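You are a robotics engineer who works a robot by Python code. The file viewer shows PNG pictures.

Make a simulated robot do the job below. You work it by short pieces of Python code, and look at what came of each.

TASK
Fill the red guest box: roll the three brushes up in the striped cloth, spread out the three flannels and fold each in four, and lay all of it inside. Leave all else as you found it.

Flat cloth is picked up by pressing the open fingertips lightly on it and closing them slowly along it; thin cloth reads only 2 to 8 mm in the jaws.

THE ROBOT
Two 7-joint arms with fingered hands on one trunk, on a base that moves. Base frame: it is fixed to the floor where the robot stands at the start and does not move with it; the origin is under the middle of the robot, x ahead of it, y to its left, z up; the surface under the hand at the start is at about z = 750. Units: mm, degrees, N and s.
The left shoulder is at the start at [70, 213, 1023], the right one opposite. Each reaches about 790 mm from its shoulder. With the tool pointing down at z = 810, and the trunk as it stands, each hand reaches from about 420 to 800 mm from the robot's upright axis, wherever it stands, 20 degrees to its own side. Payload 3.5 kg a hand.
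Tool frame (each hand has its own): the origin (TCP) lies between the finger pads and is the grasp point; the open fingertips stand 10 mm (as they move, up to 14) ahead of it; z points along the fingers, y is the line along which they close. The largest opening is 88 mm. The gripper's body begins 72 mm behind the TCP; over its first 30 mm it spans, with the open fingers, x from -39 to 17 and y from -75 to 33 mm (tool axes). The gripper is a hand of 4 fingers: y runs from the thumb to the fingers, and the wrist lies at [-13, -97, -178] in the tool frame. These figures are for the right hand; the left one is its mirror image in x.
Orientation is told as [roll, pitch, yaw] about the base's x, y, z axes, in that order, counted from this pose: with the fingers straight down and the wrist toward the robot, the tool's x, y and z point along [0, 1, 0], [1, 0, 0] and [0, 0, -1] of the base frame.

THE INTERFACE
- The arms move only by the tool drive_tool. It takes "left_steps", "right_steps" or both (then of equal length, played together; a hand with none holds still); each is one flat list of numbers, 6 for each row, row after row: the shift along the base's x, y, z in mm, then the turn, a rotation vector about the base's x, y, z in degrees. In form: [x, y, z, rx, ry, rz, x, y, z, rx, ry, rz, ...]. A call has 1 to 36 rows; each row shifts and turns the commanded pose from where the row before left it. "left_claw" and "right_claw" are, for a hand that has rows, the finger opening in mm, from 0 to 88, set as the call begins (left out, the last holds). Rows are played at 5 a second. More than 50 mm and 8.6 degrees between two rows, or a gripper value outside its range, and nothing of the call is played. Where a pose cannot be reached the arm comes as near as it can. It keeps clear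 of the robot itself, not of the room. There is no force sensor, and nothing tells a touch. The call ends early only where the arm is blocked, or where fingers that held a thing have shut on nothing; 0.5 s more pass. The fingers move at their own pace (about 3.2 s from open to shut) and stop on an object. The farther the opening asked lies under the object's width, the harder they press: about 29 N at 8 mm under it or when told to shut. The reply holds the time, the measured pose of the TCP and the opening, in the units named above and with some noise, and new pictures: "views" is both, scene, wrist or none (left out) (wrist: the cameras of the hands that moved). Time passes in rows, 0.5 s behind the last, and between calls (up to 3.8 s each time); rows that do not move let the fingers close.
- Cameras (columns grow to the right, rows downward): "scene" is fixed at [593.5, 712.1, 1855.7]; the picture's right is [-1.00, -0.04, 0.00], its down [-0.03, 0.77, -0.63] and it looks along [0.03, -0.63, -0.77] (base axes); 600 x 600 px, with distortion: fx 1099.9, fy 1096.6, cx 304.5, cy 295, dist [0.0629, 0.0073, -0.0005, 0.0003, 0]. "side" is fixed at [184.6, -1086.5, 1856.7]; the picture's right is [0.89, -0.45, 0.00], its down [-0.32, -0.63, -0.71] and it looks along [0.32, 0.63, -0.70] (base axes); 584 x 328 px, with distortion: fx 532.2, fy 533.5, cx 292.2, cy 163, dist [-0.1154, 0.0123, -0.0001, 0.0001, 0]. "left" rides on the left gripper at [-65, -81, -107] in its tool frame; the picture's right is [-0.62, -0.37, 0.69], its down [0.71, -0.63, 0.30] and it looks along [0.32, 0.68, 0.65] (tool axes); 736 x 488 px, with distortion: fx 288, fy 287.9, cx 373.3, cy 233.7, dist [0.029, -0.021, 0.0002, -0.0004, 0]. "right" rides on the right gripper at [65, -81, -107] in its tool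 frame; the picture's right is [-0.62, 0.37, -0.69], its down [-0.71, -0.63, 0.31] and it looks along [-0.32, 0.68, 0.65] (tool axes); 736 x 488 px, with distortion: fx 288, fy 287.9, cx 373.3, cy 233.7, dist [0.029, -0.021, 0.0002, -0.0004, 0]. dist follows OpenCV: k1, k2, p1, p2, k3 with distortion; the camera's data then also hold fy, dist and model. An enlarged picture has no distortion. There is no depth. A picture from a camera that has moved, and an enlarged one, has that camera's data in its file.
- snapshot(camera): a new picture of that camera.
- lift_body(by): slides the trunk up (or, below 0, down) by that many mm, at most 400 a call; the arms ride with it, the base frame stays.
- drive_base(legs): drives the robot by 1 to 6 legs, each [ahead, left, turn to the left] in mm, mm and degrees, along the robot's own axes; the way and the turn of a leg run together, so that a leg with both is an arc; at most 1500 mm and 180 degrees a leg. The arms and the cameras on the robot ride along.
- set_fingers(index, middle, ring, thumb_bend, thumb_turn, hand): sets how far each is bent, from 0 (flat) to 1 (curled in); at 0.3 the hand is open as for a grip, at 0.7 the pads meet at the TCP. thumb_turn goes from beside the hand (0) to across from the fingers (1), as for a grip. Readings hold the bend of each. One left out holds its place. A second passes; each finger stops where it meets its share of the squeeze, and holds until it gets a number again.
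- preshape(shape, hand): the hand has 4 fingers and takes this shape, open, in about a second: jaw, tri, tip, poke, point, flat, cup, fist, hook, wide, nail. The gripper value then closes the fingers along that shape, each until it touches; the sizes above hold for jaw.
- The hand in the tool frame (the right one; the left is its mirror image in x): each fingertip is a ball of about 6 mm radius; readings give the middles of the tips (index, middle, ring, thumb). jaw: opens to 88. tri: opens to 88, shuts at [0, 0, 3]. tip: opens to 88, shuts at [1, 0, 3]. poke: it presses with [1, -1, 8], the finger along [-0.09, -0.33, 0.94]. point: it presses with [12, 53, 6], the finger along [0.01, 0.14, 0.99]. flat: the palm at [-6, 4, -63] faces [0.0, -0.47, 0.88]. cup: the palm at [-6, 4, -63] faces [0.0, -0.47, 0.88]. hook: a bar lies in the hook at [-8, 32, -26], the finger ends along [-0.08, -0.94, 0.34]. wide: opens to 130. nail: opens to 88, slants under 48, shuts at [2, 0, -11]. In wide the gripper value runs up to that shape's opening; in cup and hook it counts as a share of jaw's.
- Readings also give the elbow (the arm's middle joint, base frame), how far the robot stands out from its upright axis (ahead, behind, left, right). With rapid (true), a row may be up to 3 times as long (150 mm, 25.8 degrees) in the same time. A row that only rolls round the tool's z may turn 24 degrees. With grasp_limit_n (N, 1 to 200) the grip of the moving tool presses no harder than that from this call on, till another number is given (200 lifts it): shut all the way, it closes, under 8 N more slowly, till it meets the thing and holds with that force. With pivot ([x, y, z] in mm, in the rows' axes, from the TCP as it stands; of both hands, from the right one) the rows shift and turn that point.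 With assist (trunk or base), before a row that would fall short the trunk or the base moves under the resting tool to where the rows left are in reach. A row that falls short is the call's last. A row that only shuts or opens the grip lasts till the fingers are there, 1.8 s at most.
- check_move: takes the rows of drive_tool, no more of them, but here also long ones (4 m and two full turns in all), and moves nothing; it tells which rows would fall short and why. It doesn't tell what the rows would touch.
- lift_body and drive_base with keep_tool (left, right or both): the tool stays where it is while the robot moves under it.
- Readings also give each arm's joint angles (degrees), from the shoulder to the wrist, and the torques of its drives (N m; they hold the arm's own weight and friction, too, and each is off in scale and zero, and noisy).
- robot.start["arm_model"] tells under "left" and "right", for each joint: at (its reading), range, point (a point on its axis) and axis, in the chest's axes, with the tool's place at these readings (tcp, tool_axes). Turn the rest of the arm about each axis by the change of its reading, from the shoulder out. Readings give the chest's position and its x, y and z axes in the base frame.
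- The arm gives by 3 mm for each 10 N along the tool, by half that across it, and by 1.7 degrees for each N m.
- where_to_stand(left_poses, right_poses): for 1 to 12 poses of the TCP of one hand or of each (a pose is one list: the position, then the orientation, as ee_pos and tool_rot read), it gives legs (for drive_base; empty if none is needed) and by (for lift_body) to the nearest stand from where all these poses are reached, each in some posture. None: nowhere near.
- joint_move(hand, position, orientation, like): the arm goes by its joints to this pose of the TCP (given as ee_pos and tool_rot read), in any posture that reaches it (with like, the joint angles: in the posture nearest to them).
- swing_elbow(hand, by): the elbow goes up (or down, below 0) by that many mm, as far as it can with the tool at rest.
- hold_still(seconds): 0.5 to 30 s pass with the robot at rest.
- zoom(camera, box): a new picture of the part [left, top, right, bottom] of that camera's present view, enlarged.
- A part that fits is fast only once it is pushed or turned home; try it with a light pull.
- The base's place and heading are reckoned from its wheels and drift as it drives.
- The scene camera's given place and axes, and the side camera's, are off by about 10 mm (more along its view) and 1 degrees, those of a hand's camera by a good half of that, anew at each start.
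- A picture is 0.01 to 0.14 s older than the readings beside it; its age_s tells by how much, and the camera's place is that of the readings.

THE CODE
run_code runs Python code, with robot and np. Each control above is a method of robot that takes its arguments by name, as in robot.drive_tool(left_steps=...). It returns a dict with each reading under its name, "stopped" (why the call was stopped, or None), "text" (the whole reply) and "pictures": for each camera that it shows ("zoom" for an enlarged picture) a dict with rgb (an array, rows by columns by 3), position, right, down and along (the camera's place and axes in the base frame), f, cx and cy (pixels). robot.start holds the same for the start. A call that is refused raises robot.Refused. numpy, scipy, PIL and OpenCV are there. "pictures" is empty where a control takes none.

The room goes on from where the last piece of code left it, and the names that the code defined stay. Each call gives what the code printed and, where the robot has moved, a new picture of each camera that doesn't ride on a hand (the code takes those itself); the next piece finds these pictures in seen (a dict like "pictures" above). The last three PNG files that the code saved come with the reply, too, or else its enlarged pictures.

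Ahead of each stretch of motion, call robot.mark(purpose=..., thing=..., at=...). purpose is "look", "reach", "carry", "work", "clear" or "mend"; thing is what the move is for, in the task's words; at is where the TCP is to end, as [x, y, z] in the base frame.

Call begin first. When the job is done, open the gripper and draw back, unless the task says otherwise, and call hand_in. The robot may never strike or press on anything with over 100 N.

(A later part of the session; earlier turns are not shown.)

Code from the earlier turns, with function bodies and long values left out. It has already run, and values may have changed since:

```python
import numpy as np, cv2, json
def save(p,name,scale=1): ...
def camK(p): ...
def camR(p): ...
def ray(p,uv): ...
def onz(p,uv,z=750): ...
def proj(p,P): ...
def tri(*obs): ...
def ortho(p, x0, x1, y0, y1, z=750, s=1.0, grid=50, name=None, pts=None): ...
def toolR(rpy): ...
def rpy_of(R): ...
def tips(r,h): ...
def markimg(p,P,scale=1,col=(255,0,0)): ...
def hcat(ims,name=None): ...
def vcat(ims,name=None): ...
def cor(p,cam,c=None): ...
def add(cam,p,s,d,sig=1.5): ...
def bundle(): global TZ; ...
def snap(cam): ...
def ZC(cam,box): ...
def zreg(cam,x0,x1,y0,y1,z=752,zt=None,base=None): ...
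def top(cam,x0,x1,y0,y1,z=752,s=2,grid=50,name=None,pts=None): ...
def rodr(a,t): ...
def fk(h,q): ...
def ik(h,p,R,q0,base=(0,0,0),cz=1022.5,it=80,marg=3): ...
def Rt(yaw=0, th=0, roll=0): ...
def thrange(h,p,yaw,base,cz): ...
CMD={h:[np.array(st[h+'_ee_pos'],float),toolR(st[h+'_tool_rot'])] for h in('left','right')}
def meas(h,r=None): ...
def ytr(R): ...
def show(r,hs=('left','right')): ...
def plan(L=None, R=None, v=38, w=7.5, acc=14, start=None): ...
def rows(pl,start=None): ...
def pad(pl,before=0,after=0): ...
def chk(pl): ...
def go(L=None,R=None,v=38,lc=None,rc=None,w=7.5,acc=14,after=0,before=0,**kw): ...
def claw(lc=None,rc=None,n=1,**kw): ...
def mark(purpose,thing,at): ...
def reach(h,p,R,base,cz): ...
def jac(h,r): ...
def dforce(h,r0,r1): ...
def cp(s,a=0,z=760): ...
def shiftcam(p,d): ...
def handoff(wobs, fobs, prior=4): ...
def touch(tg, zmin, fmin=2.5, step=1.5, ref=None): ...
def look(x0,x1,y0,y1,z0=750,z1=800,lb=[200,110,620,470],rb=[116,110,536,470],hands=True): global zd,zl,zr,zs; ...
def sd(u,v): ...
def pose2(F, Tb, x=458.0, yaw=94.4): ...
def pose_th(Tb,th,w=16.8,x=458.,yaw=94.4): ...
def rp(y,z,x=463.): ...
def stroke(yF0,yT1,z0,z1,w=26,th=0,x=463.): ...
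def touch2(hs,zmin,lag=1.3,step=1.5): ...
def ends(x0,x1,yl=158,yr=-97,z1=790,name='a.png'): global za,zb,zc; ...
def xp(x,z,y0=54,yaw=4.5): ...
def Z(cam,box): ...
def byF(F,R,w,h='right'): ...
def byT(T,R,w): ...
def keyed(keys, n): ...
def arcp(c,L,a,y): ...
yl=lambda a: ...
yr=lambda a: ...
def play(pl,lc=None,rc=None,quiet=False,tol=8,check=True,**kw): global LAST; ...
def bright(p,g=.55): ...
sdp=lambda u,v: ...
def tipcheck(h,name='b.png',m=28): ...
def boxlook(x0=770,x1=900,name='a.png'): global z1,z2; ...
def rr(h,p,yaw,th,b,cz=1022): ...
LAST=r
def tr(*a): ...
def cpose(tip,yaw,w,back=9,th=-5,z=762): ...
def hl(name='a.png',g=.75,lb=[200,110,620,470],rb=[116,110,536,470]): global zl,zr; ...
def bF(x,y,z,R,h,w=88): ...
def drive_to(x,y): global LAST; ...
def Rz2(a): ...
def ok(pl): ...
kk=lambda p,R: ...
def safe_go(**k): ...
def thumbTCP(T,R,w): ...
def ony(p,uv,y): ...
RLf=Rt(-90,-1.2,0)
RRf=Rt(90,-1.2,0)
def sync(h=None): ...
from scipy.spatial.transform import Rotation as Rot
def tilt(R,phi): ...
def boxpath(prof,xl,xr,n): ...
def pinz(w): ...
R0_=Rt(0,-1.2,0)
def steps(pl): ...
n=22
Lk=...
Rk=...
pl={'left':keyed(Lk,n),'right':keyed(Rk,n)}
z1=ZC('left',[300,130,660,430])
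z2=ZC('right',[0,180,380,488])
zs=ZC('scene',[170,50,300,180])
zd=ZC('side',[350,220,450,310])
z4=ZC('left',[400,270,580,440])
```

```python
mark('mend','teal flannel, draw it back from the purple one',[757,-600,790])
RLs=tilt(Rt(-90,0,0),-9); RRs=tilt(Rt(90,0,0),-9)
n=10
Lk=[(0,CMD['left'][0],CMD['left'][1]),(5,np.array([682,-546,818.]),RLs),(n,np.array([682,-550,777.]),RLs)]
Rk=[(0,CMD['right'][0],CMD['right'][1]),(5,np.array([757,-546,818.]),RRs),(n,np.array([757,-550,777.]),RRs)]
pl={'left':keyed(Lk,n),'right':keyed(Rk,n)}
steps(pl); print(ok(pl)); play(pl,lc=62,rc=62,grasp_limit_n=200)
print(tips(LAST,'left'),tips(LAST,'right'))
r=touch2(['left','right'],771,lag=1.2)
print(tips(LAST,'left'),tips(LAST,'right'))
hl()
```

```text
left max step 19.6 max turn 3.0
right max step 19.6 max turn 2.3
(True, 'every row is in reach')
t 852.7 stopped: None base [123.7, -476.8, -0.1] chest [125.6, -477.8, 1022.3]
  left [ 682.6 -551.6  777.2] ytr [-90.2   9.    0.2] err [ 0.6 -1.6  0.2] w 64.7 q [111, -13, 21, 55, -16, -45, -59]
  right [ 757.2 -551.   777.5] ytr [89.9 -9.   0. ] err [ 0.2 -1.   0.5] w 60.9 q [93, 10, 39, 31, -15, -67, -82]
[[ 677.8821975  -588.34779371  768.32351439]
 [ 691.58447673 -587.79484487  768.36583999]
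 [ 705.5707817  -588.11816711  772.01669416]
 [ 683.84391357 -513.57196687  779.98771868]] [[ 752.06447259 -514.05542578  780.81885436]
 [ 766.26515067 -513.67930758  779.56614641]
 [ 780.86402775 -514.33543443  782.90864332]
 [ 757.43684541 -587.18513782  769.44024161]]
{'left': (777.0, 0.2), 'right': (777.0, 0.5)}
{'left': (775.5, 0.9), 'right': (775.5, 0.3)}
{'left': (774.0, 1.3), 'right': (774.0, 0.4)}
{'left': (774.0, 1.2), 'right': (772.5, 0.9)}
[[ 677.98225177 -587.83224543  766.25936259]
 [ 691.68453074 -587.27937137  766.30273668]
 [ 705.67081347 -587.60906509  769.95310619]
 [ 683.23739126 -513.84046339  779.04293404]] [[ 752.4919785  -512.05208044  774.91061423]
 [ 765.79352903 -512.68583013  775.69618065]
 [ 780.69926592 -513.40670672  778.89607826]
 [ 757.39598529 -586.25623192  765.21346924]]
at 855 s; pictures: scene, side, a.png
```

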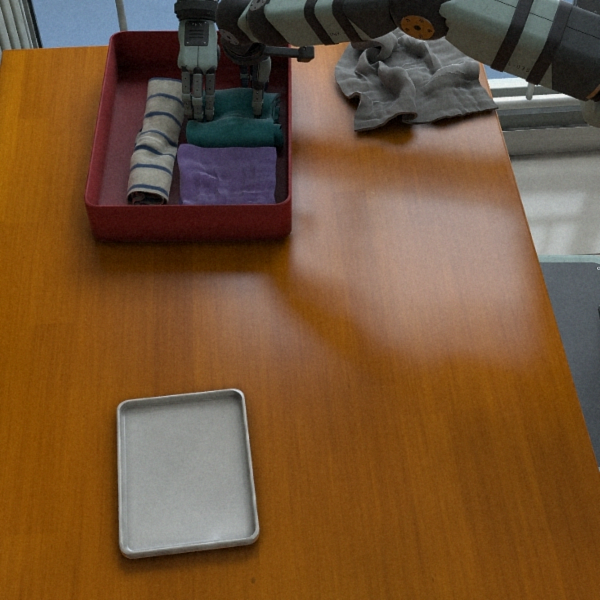

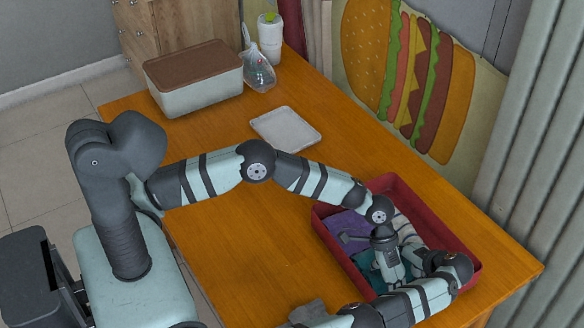

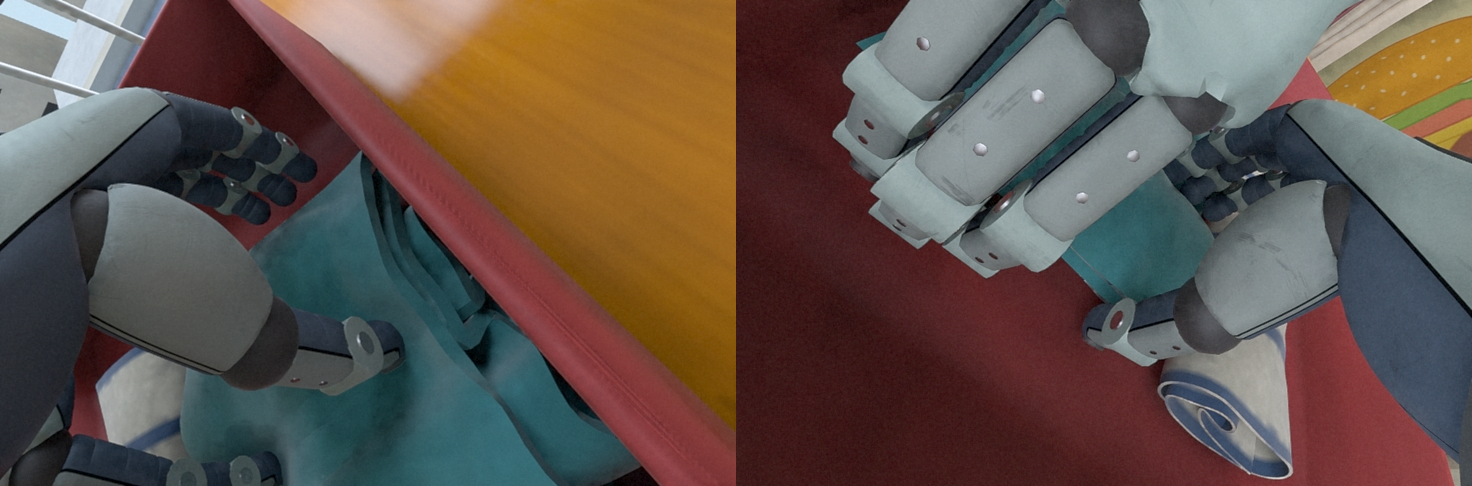

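```python
n=12
pL=CMD['left'][0].copy(); pR=CMD['right'][0].copy()
pl={'left':[(pL+np.array([0,12,1.5])*min(1,k/9),RLs) for k in range(1,n+1)],'right':[(pR+np.array([0,12,1.5])*min(1,k/9),RRs) for k in range(1,n+1)]}
play(pl,lc=0,rc=0,grasp_limit_n=10)
print(LAST['left_fingertips'],LAST['right_fingertips'])
hl(name='a.png')
go(L=[(np.array([682,-552,792.]),RLs),(np.array([682,-598,795.]),RLs)],R=[(np.array([757,-552,791.]),RRs),(np.array([757,-598,794.]),RRs)],v=10,acc=5,after=1)
print(LAST['left_fingertips'],LAST['right_fingertips'])
pl_=snap('left'); pr_=snap('right')
hcat([bright(pl_,0.6),bright(pr_,0.7)],'c.png')
zs=ZC('scene',[170,40,300,180]); save(bright(zs,0.55),'b.png',1.5)
```

```text
t 857.8 stopped: None base [123.7, -476.8, -0.1] chest [125.1, -477.4, 1022.3]
  left [ 682.4 -539.4  777. ] ytr [-90.2   8.9   0.2] err [ 0.4 -1.4  1.5] w 1.4 q [112, -12, 21, 57, -17, -44, -60]
  right [ 757.4 -536.9  775.6] ytr [90.1 -9.2  0. ] err [0.4 1.1 1.6] w 9.9 q [92, 8, 40, 29, -14, -67, -82]
[[-6.1, 8.9, 3.8], [8.9, 6.8, 5.6], [23.9, 4.3, 1.1], [1.0, -17.4, 4.0]] [[6.2, 12.8, 3.9], [-9.0, 10.0, 3.7], [-24.2, 2.3, 1.6], [-0.3, -16.9, 3.2]]
t 860.0 stopped: None base [123.7, -476.8, -0.1] chest [126.0, -478.2, 1022.3]
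  left [ 683.1 -599.7  795.8] ytr [-90.2   8.9   0.1] err [ 1.1 -1.7  0.8] w 1.2 q [108, -19, 24, 44, -13, -51, -56]
  right [ 758.1 -598.9  793.7] ytr [89.9 -9.1  0.2] err [ 1.1 -0.9 -0.3] w 9.6 q [94, 15, 39, 31, -17, -71, -83]
[[-6.7, 6.6, 3.8], [8.9, 6.8, 5.6], [22.9, 3.8, 2.3], [1.3, -17.0, 4.1]] [[6.1, 11.3, 3.8], [-9.0, 10.0, 3.7], [-24.1, 3.7, -0.6], [0.6, -12.3, 2.1]]
at 860 s; pictures: scene, side, a.png, c.png, b.png
```

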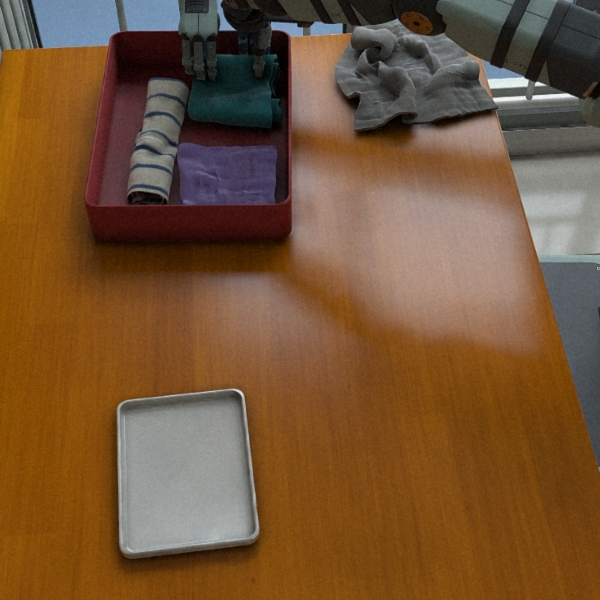

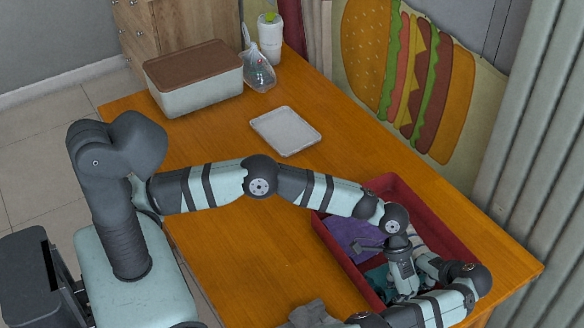

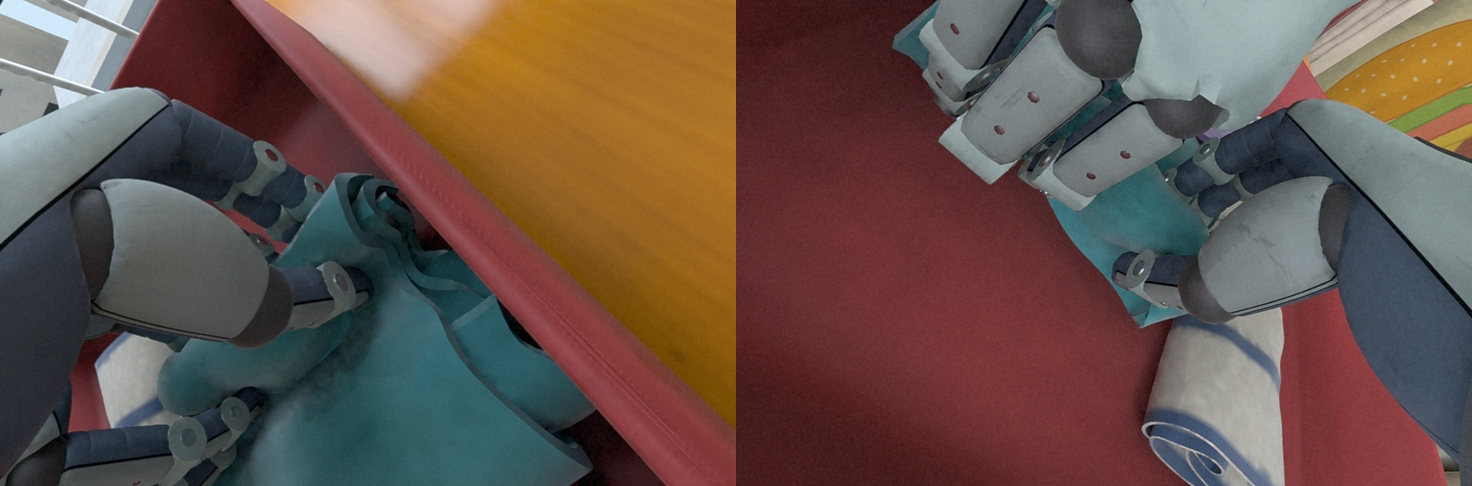

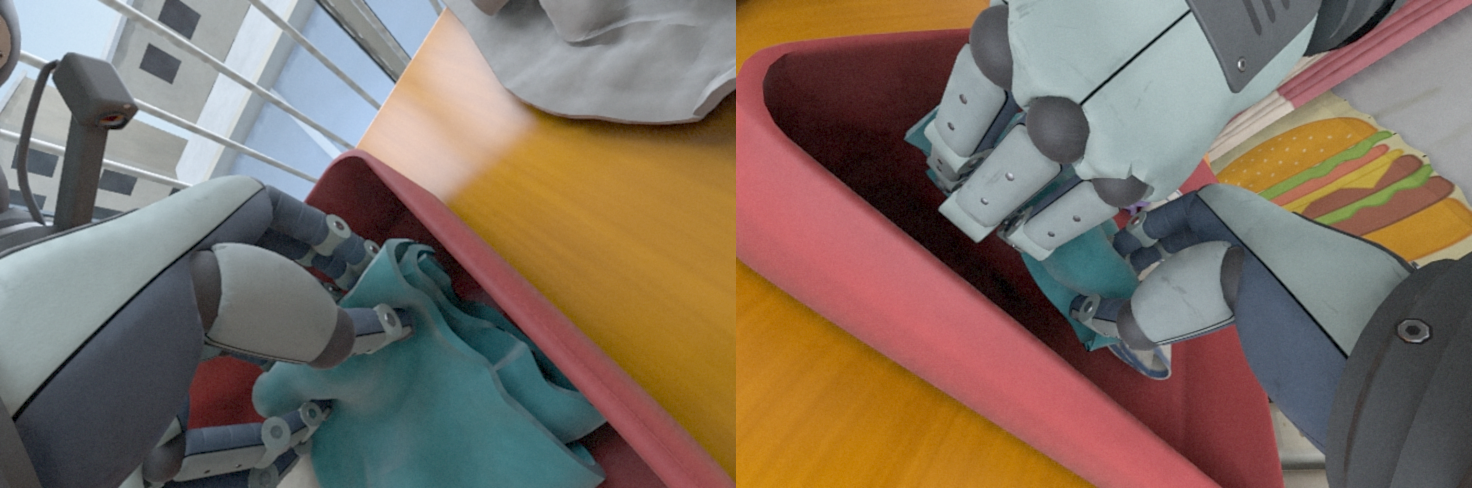

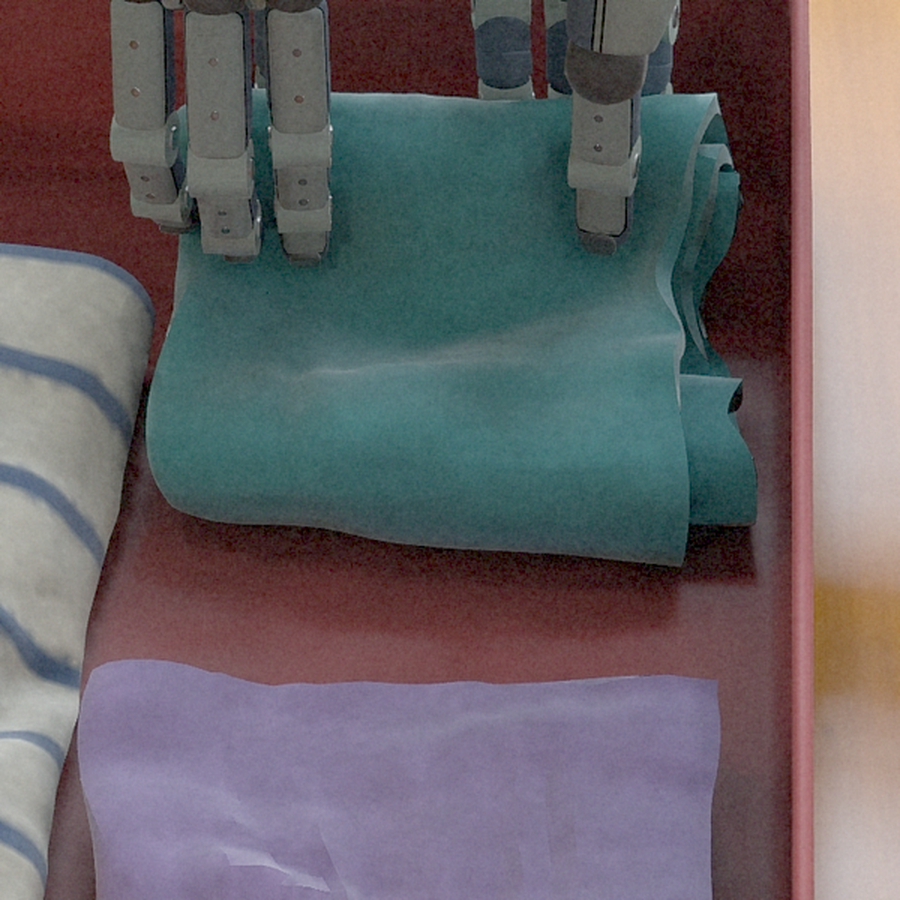

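```python
mark('mend','teal flannel, take it by the spine again',[757,-525,825])
n=8
Lk=[(0,CMD['left'][0],CMD['left'][1]),(3,np.array([682,-592,781.]),RLs),(n,np.array([682,-591,784.]),RLs)]
Rk=[(0,CMD['right'][0],CMD['right'][1]),(3,np.array([757,-592,780.]),RRs),(n,np.array([757,-591,783.]),RRs)]
play({'left':keyed(Lk,n),'right':keyed(Rk,n)},lc=46,rc=46,grasp_limit_n=200)
RLn=tilt(Rt(-90,0,0),9); RRn=tilt(Rt(90,0,0),9)
n=10
Lk=[(0,CMD['left'][0],CMD['left'][1]),(4,np.array([682,-588,828.]),tilt(Rt(-90,0,0),-4)),(n,np.array([683,-520,826.]),RLn)]
Rk=[(0,CMD['right'][0],CMD['right'][1]),(4,np.array([757,-588,828.]),tilt(Rt(90,0,0),-4)),(n,np.array([757,-520,826.]),RRn)]
pl={'left':keyed(Lk,n),'right':keyed(Rk,n)}
print(ok(pl)); play(pl)
pl_=snap('left'); pr_=snap('right')
z1=ZC('left',[300,150,680,470]); z2=ZC('right',[0,180,380,488])
hcat([bright(z1,0.6),bright(z2,0.7)],'a.png')
zs=ZC('scene',[170,40,300,180]); save(bright(zs,0.55),'b.png',1.5)
top('left',630,810,-620,-420,z=765,s=4,grid=20).save('c.png')
```

```text
t 862.7 stopped: None base [123.7, -476.8, -0.1] chest [125.9, -478.1, 1022.3]
  left [ 681.8 -592.   784.4] ytr [-90.2   8.9   0.1] err [-0.2 -1.   0.4] w 46.4 q [108, -18, 23, 46, -14, -49, -56]
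  right [ 757.9 -591.6  782.7] ytr [89.9 -9.1  0.2] err [ 0.9 -0.6 -0.3] w 46.1 q [93, 14, 40, 30, -17, -71, -83]
(True, 'every row is in reach')
t 865.8 stopped: None base [123.7, -476.8, -0.1] chest [126.1, -477.0, 1023.3]
  left [ 684.  -520.1  827. ] ytr [-90.   -8.9   0.2] err [ 1.  -0.1  1. ] w 46.4 q [114, 4, 28, 67, -25, -40, -65]
  right [ 758.  -521.   826.3] ytr [90.1  8.9  0.1] err [ 1.  -1.   0.3] w 45.8 q [102, -3, 26, 29, -8, -70, -75]
at 866 s; pictures: scene, side, a.png, b.png, c.png
```

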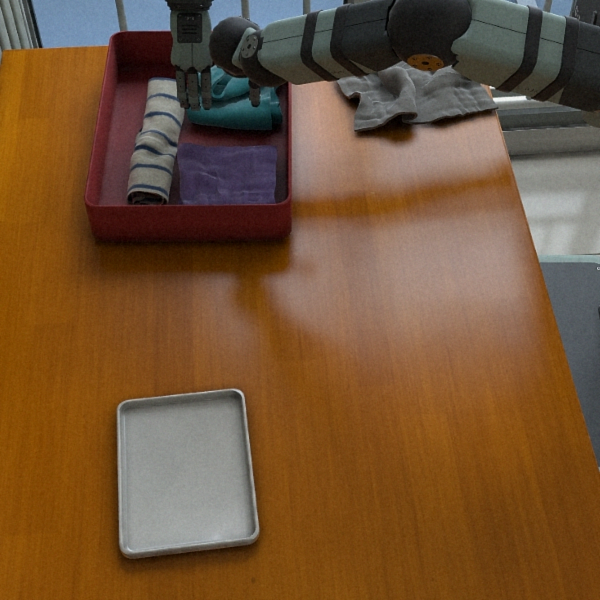

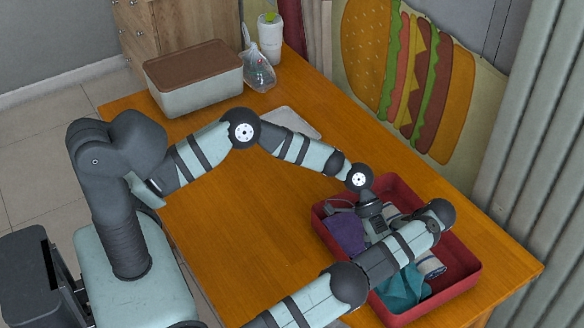

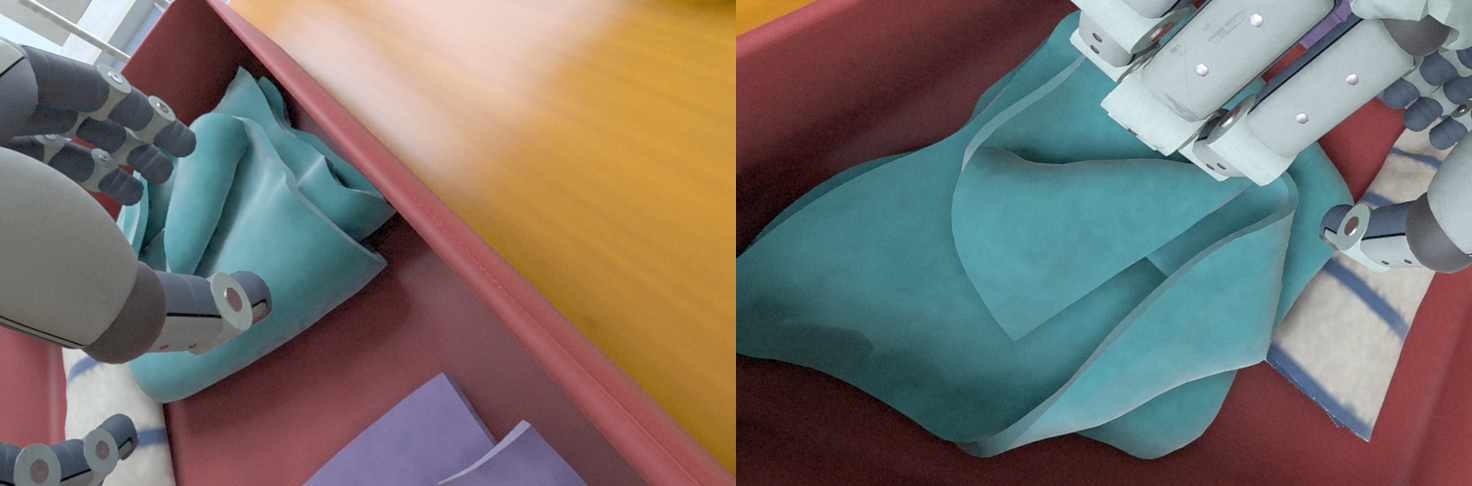

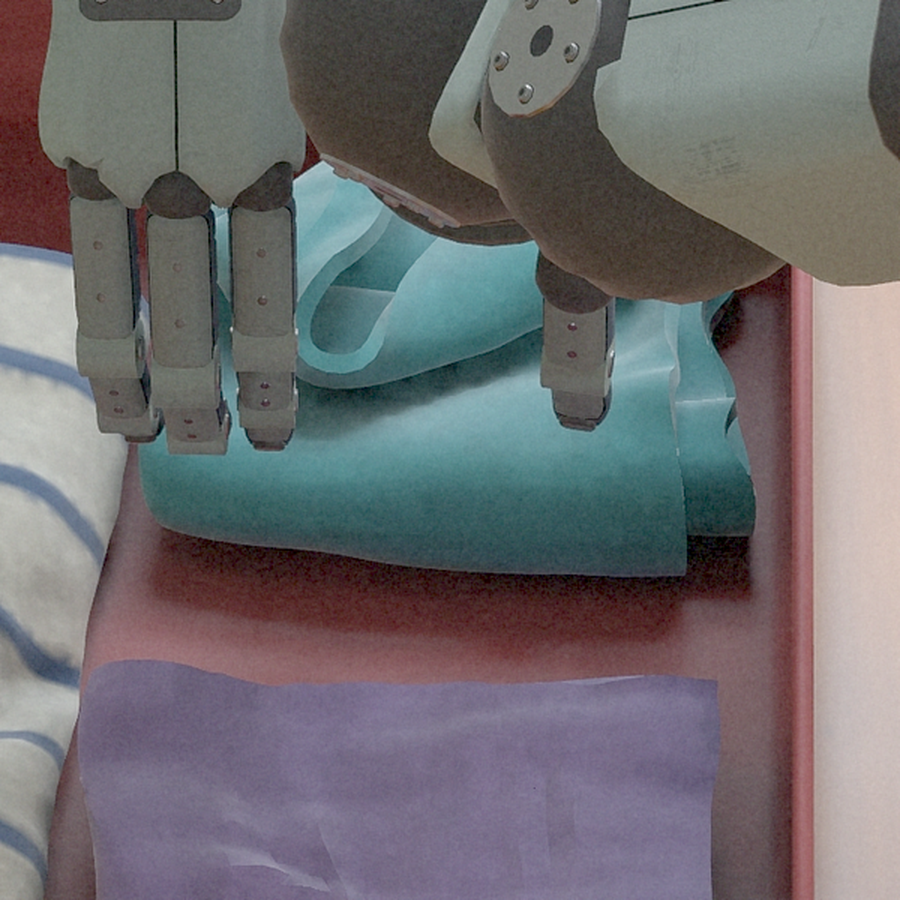

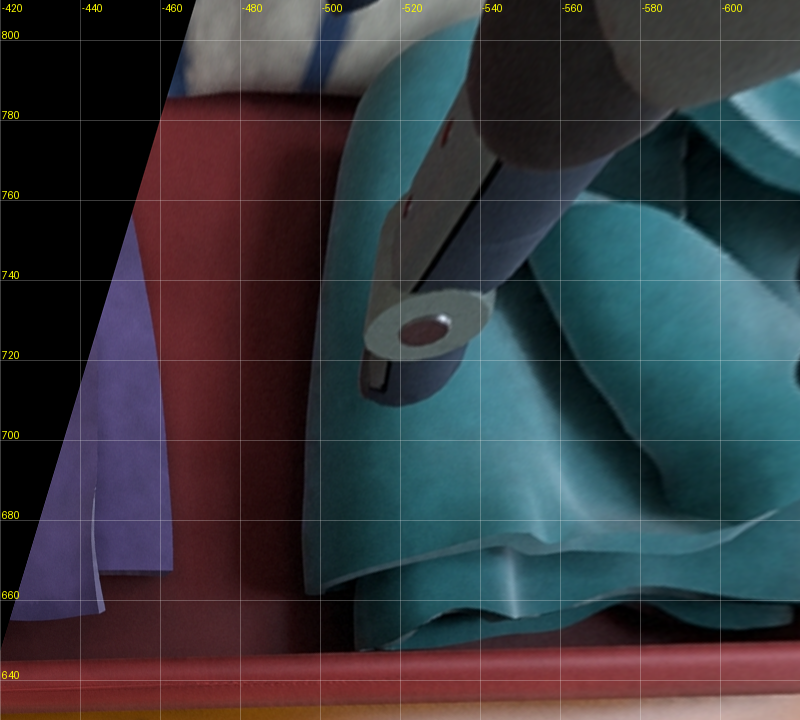

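```python
print('G loop',tr((zs,(335/1.5,383/1.5)),(z2,(1288-736,180))))
print('fold near',tr((z1,(243,119)),(z2,(965-736,170))))
print('K1 ray',[np.round(onz(z2,(1014-736,341),z)) for z in (770,785,800)])
print('far fold', [np.round(onz(z2,(975-736,455),z)) for z in (760,775,790)],[np.round(onz(z2,(1150-736,457),z)) for z in (756,775)])
save(bright(pr_,0.7),'a.png',1.6); save(bright(pl_,0.6),'b.png',1.6)
zd=ZC('side',[360,240,450,320]); save(bright(zd,0.7),'c.png',1.8)
```

```text
G loop (array([ 745.8, -538.1,  786.1]), [1.9, 1.9])
fold near (array([ 672.2, -593.7,  775.2]), [1.9, 1.9])
K1 ray [array([ 716., -622.,  770.]), array([ 714., -619.,  785.]), array([ 712., -616.,  800.])]
far fold [array([ 732., -649.,  760.]), array([ 729., -644.,  775.]), array([ 725., -639.,  790.])] [array([ 780., -634.,  756.]), array([ 772., -629.,  775.])]
at 866 s; pictures: a.png, b.png, c.png
```

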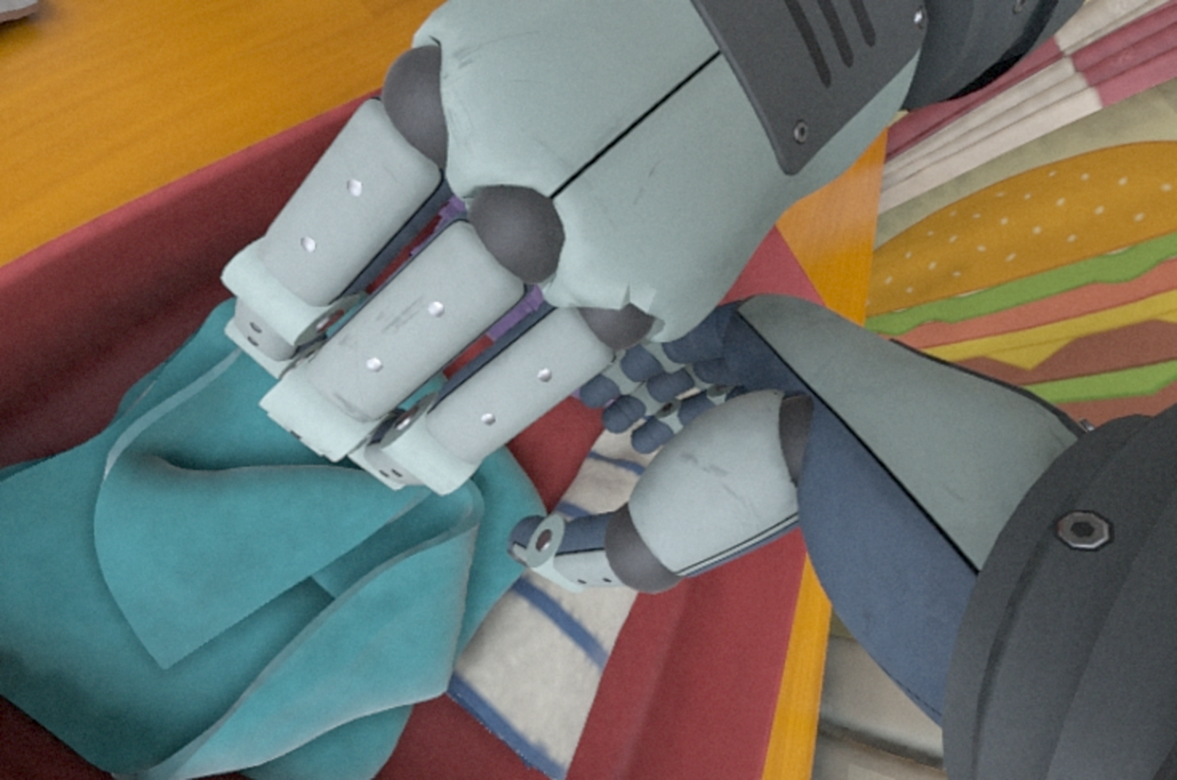

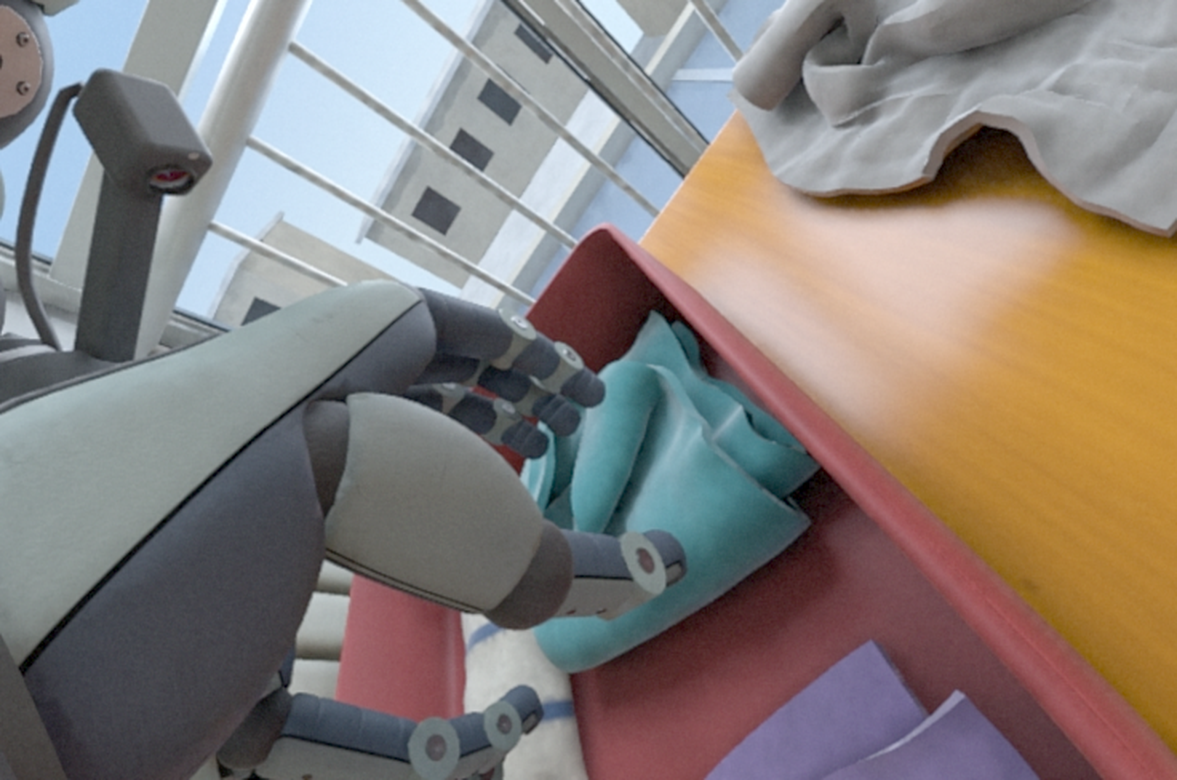

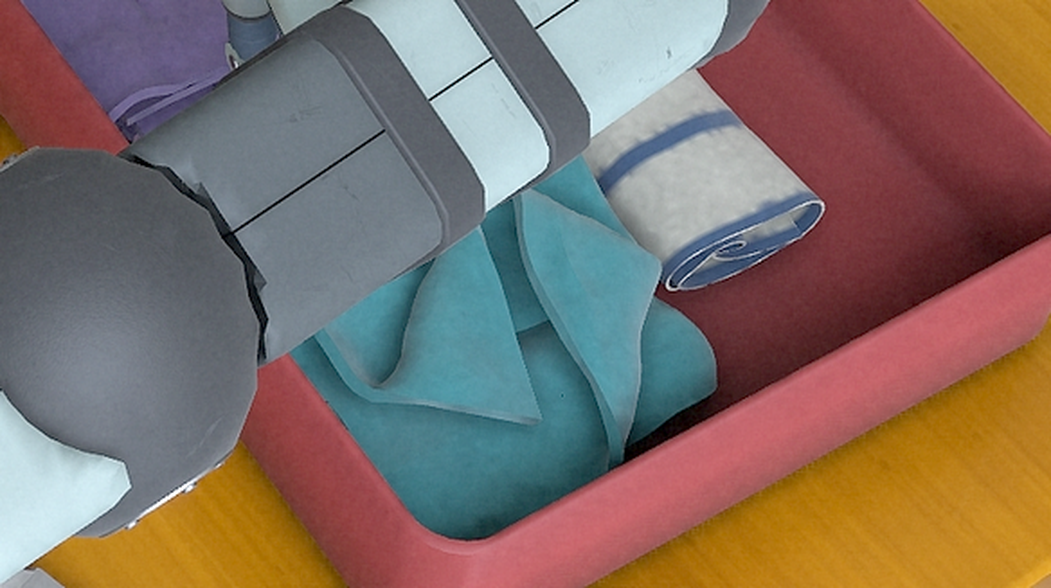

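```python
mark('mend','teal flannel, take it by the spine again',[760,-516,771])
n=10
Lk=[(0,CMD['left'][0],CMD['left'][1]),(4,np.array([684,-502,800.]),RLn),(7,np.array([684,-506,785.]),RLn),(n,np.array([684,-511,774.]),RLn)]
Rk=[(0,CMD['right'][0],CMD['right'][1]),(4,np.array([759,-503,800.]),tilt(Rt(90,0,0),8)),(7,np.array([760,-509,785.]),tilt(Rt(90,0,0),8)),(n,np.array([760,-516,774.]),tilt(Rt(90,0,0),8))]
pl={'left':keyed(Lk,n),'right':keyed(Rk,n)}
print(ok(pl)); play(pl)
r=touch2(['left','right'],768,lag=1.2)
print(tips(LAST,'left'),tips(LAST,'right'))
hl()
zs=ZC('scene',[170,40,300,180]); save(bright(zs,0.55),'b.png',1.5)
```

```text
(True, 'every row is in reach')
t 869.1 stopped: None base [123.7, -476.8, -0.1] chest [125.8, -477.0, 1015.1]
  left [ 683.6 -512.5  774.2] ytr [-90.   -8.9   0.2] err [-0.4 -1.5  0.2] w 46.1 q [109, 3, 26, 66, -26, -37, -68]
  right [ 761.2 -516.1  774.8] ytr [90.3  8.   0.2] err [ 1.2 -0.1  0.8] w 46.4 q [94, -6, 30, 19, 1, -72, -85]
{'left': (774.0, 0.2), 'right': (774.0, 0.8)}
{'left': (772.5, 0.5), 'right': (772.5, 0.5)}
{'left': (771.0, 0.9), 'right': (771.0, 1.1)}
{'left': (769.5, 1.5), 'right': (769.5, 2.1)}
[[ 679.71468754 -540.50484762  771.34187706]
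 [ 693.21425623 -540.97567665  771.56540615]
 [ 706.70265483 -539.46438593  774.71486697]
 [ 684.90907082 -481.9781024   763.71046326]] [[ 754.84538551 -487.68364883  764.22794168]
 [ 768.84624165 -487.9812454   763.75101015]
 [ 783.44108363 -486.02883265  766.28649274]
 [ 760.55426041 -546.66130378  772.61632436]]
at 871 s; pictures: scene, side, a.png, b.png
```

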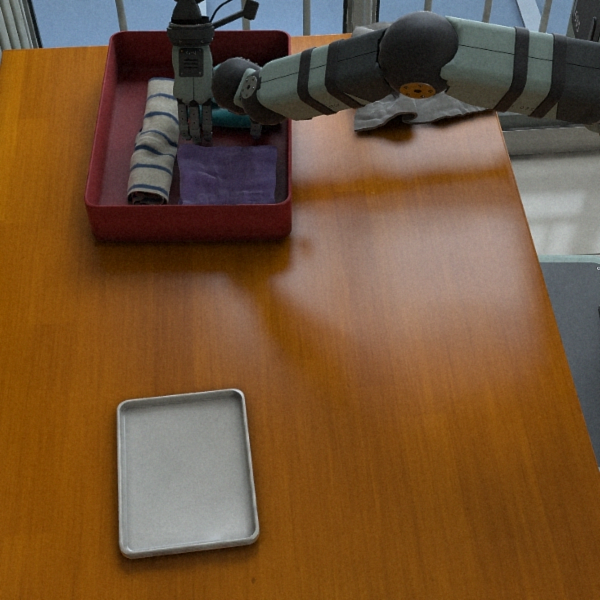

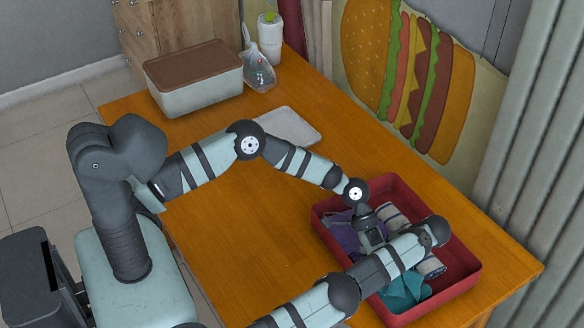

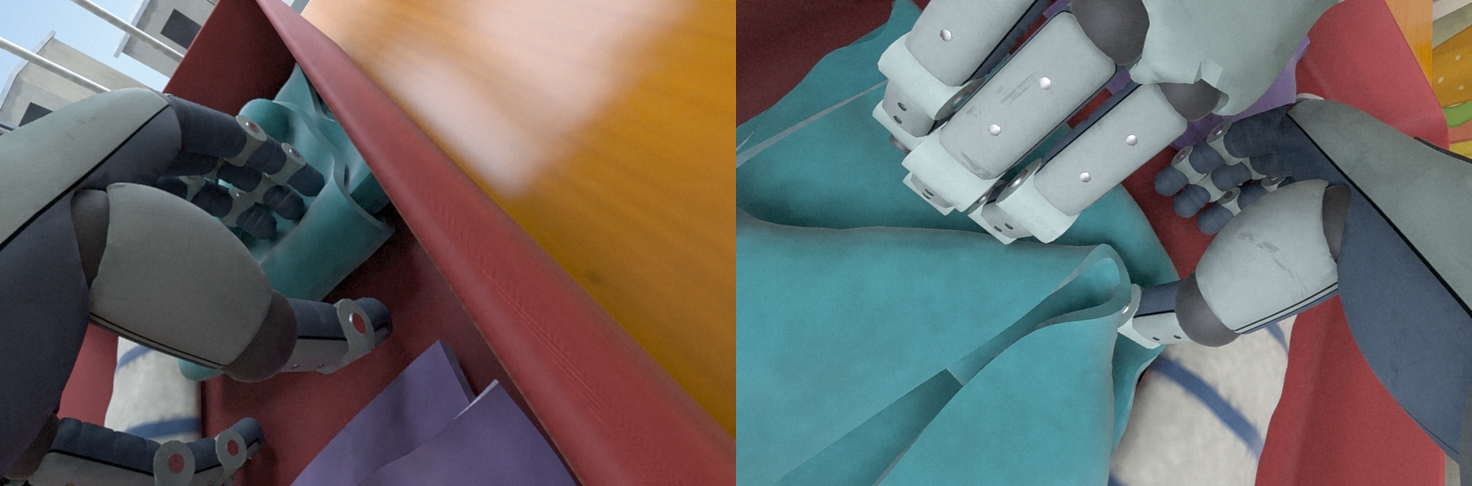

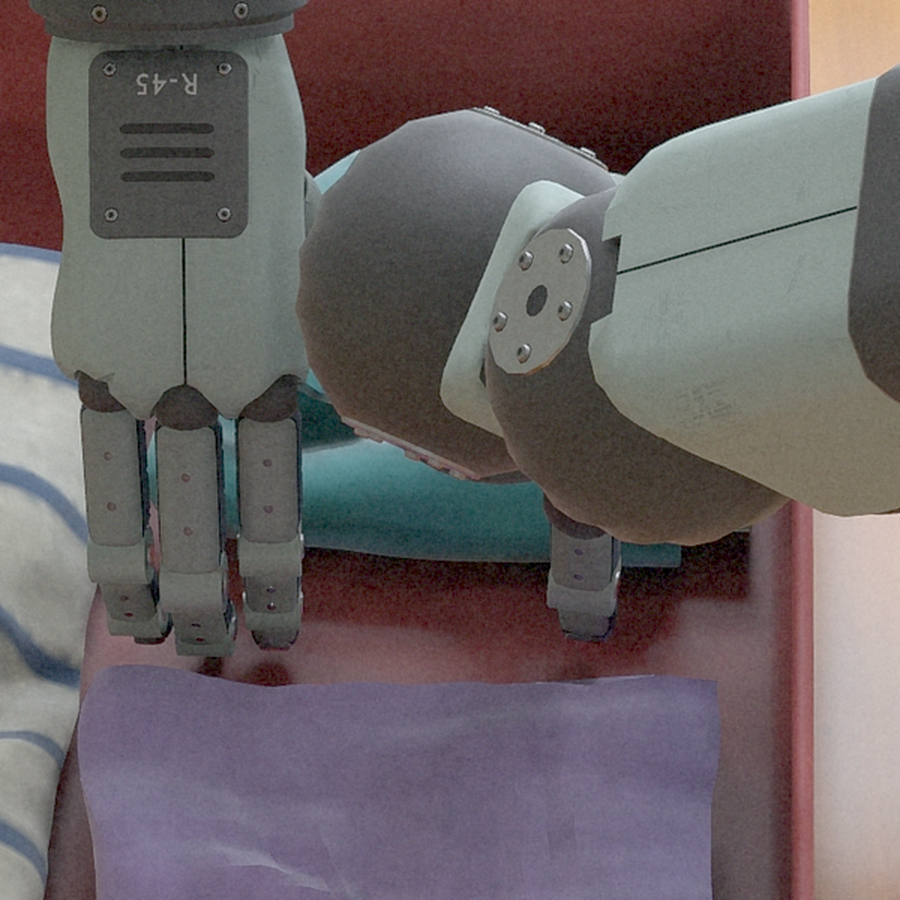

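```python
n=12
pL=CMD['left'][0].copy(); pR=CMD['right'][0].copy(); RR_=CMD['right'][1]
pl={'left':[(pL+np.array([0,-12,0.8])*min(1,k/8),RLn) for k in range(1,n+1)],'right':[(pR+np.array([0,-12,0.8])*min(1,k/8),RR_) for k in range(1,n+1)]}
play(pl,lc=0,rc=0,grasp_limit_n=12)
print(LAST['left_fingertips'],LAST['right_fingertips'])
hl(name='a.png')
go(L=[(np.array([684,-526,800.]),tilt(Rt(-90,0,0),4)),(np.array([684,-545,925.]),RLf)],R=[(np.array([760,-529,800.]),tilt(Rt(90,0,0),4)),(np.array([760,-546,925.]),RRf)],v=16,acc=5,after=2)
print(LAST['left_fingertips'],LAST['right_fingertips'])
pl_=snap('left'); pr_=snap('right')
hcat([bright(pl_,0.6),bright(pr_,0.7)],'c.png')
zs=ZC('scene',[160,0,310,160]); save(bright(zs,0.55),'b.png',1.5)
```

```text
t 874.1 stopped: None base [123.7, -476.8, -0.1] chest [124.7, -476.9, 1015.1]
  left [ 684.5 -525.1  773.2] ytr [-89.9  -9.2   0.2] err [ 0.5 -2.1  2.9] w 2.9 q [108, 2, 26, 64, -26, -38, -67]
  right [ 759.8 -527.5  774. ] ytr [90.4  7.9  0. ] err [-0.2  0.5  3.7] w 1.4 q [96, -3, 30, 24, 0, -69, -85]
[[-6.5, 6.3, 4.0], [8.9, 6.3, 4.5], [23.6, 3.3, 2.3], [1.9, -12.9, 3.2]] [[3.5, 2.8, 4.4], [-8.9, 3.6, 3.7], [-22.9, -1.4, 0.0], [-0.2, -15.3, 1.7]]
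t 877.5 stopped: None base [123.7, -476.8, -0.1] chest [125.9, -477.4, 1015.3]
  left [ 684.4 -546.8  925.3] ytr [-89.8  -1.2  -0.1] err [ 0.4 -1.8  0.3] w 2.6 q [124, -3, 32, 58, -20, -54, -54]
  right [ 760.1 -547.   925.9] ytr [90.2 -1.1  0.2] err [ 0.1 -1.   0.9] w 0.0 q [109, 4, 38, 27, -2, -81, -80]
[[-6.0, 6.2, 2.9], [8.9, 6.3, 4.5], [23.7, 2.0, 1.4], [1.9, -12.9, 3.2]] [[3.5, 2.8, 4.4], [-9.5, 2.1, 4.9], [-22.9, -1.4, 0.0], [0.4, -14.5, 3.3]]
at 879 s; pictures: scene, side, a.png, c.png, b.png
```

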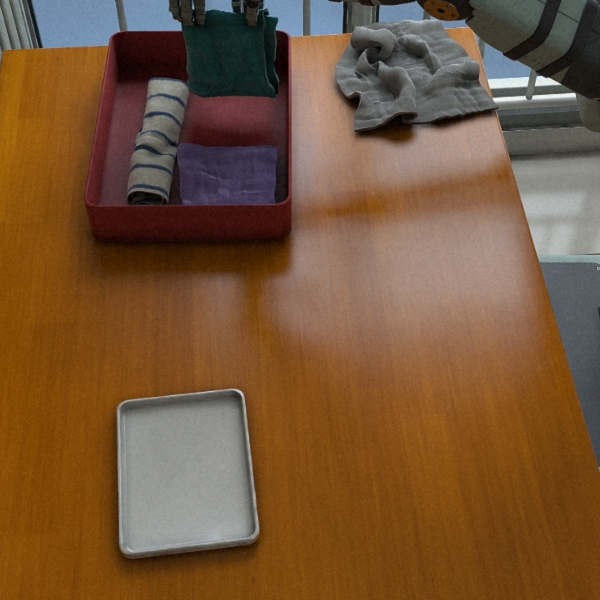

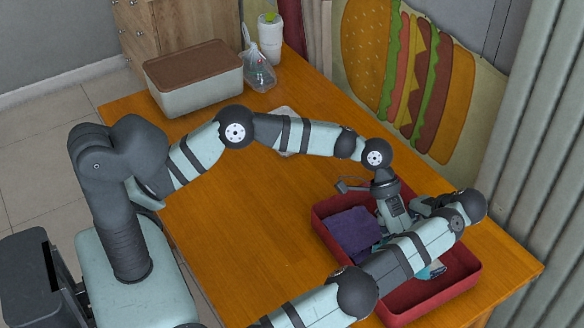

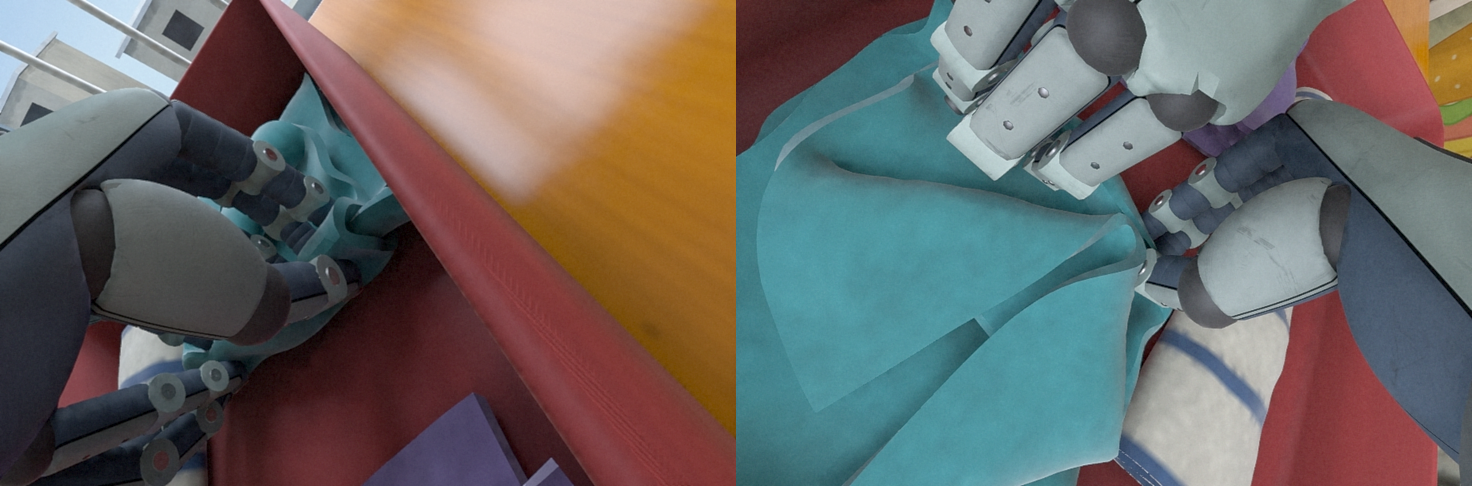

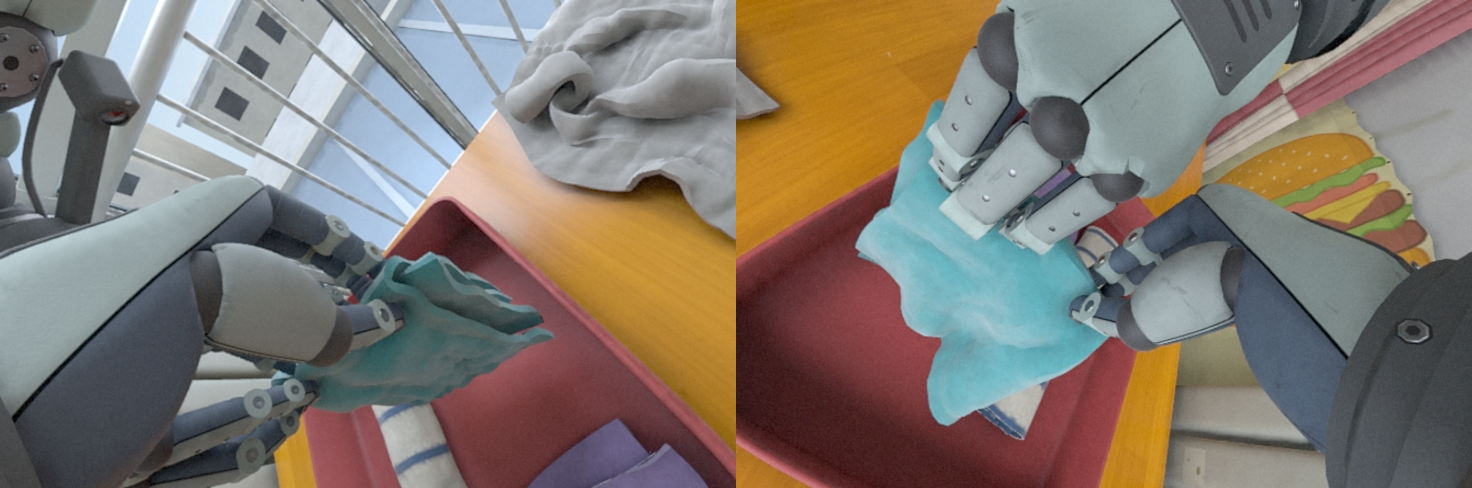

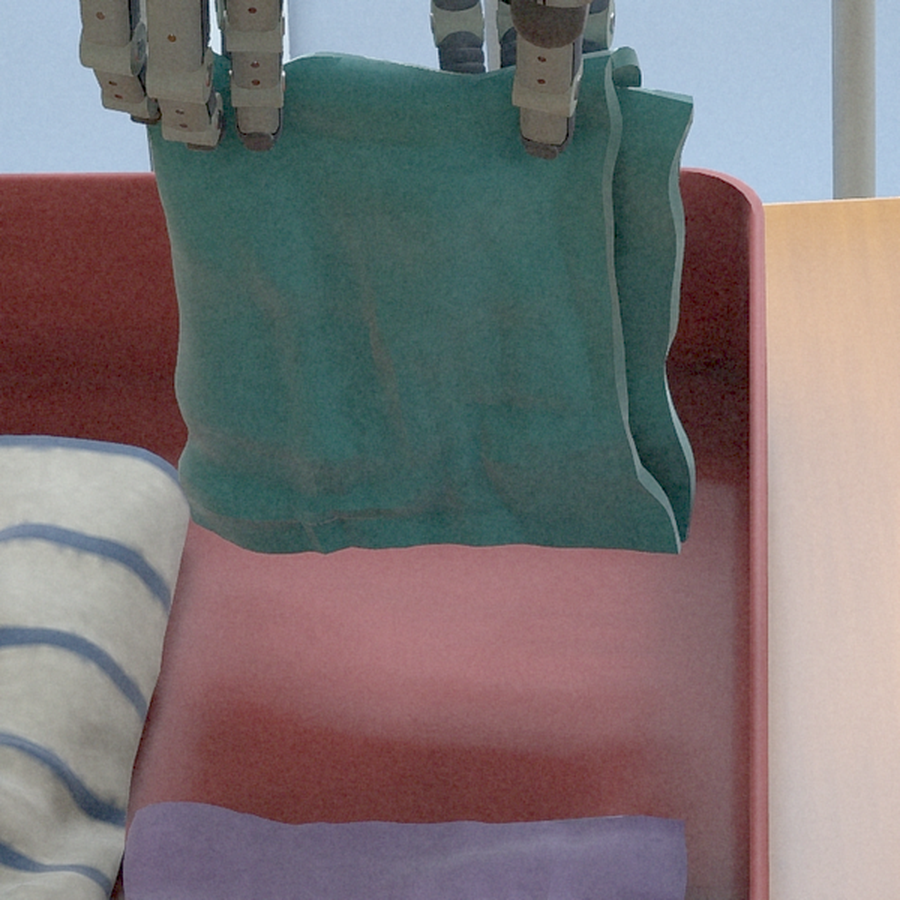

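```python
z1=ZC('left',[380,230,580,380]); z2=ZC('right',[80,150,380,450])
save(bright(z1,0.55),'a.png',1.7); save(bright(z2,0.75),'b.png',1.7)
print('L4',tr((zs,(679/1.5,553/1.5)),(pl_,(553,337))),'L3',tr((zs,(688/1.5,541/1.5)),(pl_,(543,320))))
print('L4 far',ony(zs,(250/1.5,550/1.5),-535),ony(zs,(450/1.5,546/1.5),-540))
zd=ZC('side',[380,240,460,310]); save(bright(zd,0.7),'c.png',1.8)
```

```text
L4 (array([ 656.9, -511.9,  811.4]), [0.1, 0.1]) L3 (array([ 655.2, -524.4,  804.8]), [0.2, 0.2])
L4 far [ 769.2037818  -535.          790.80756074] [ 717.73277259 -540.          788.77627885]
at 881 s; pictures: a.png, b.png, c.png
```

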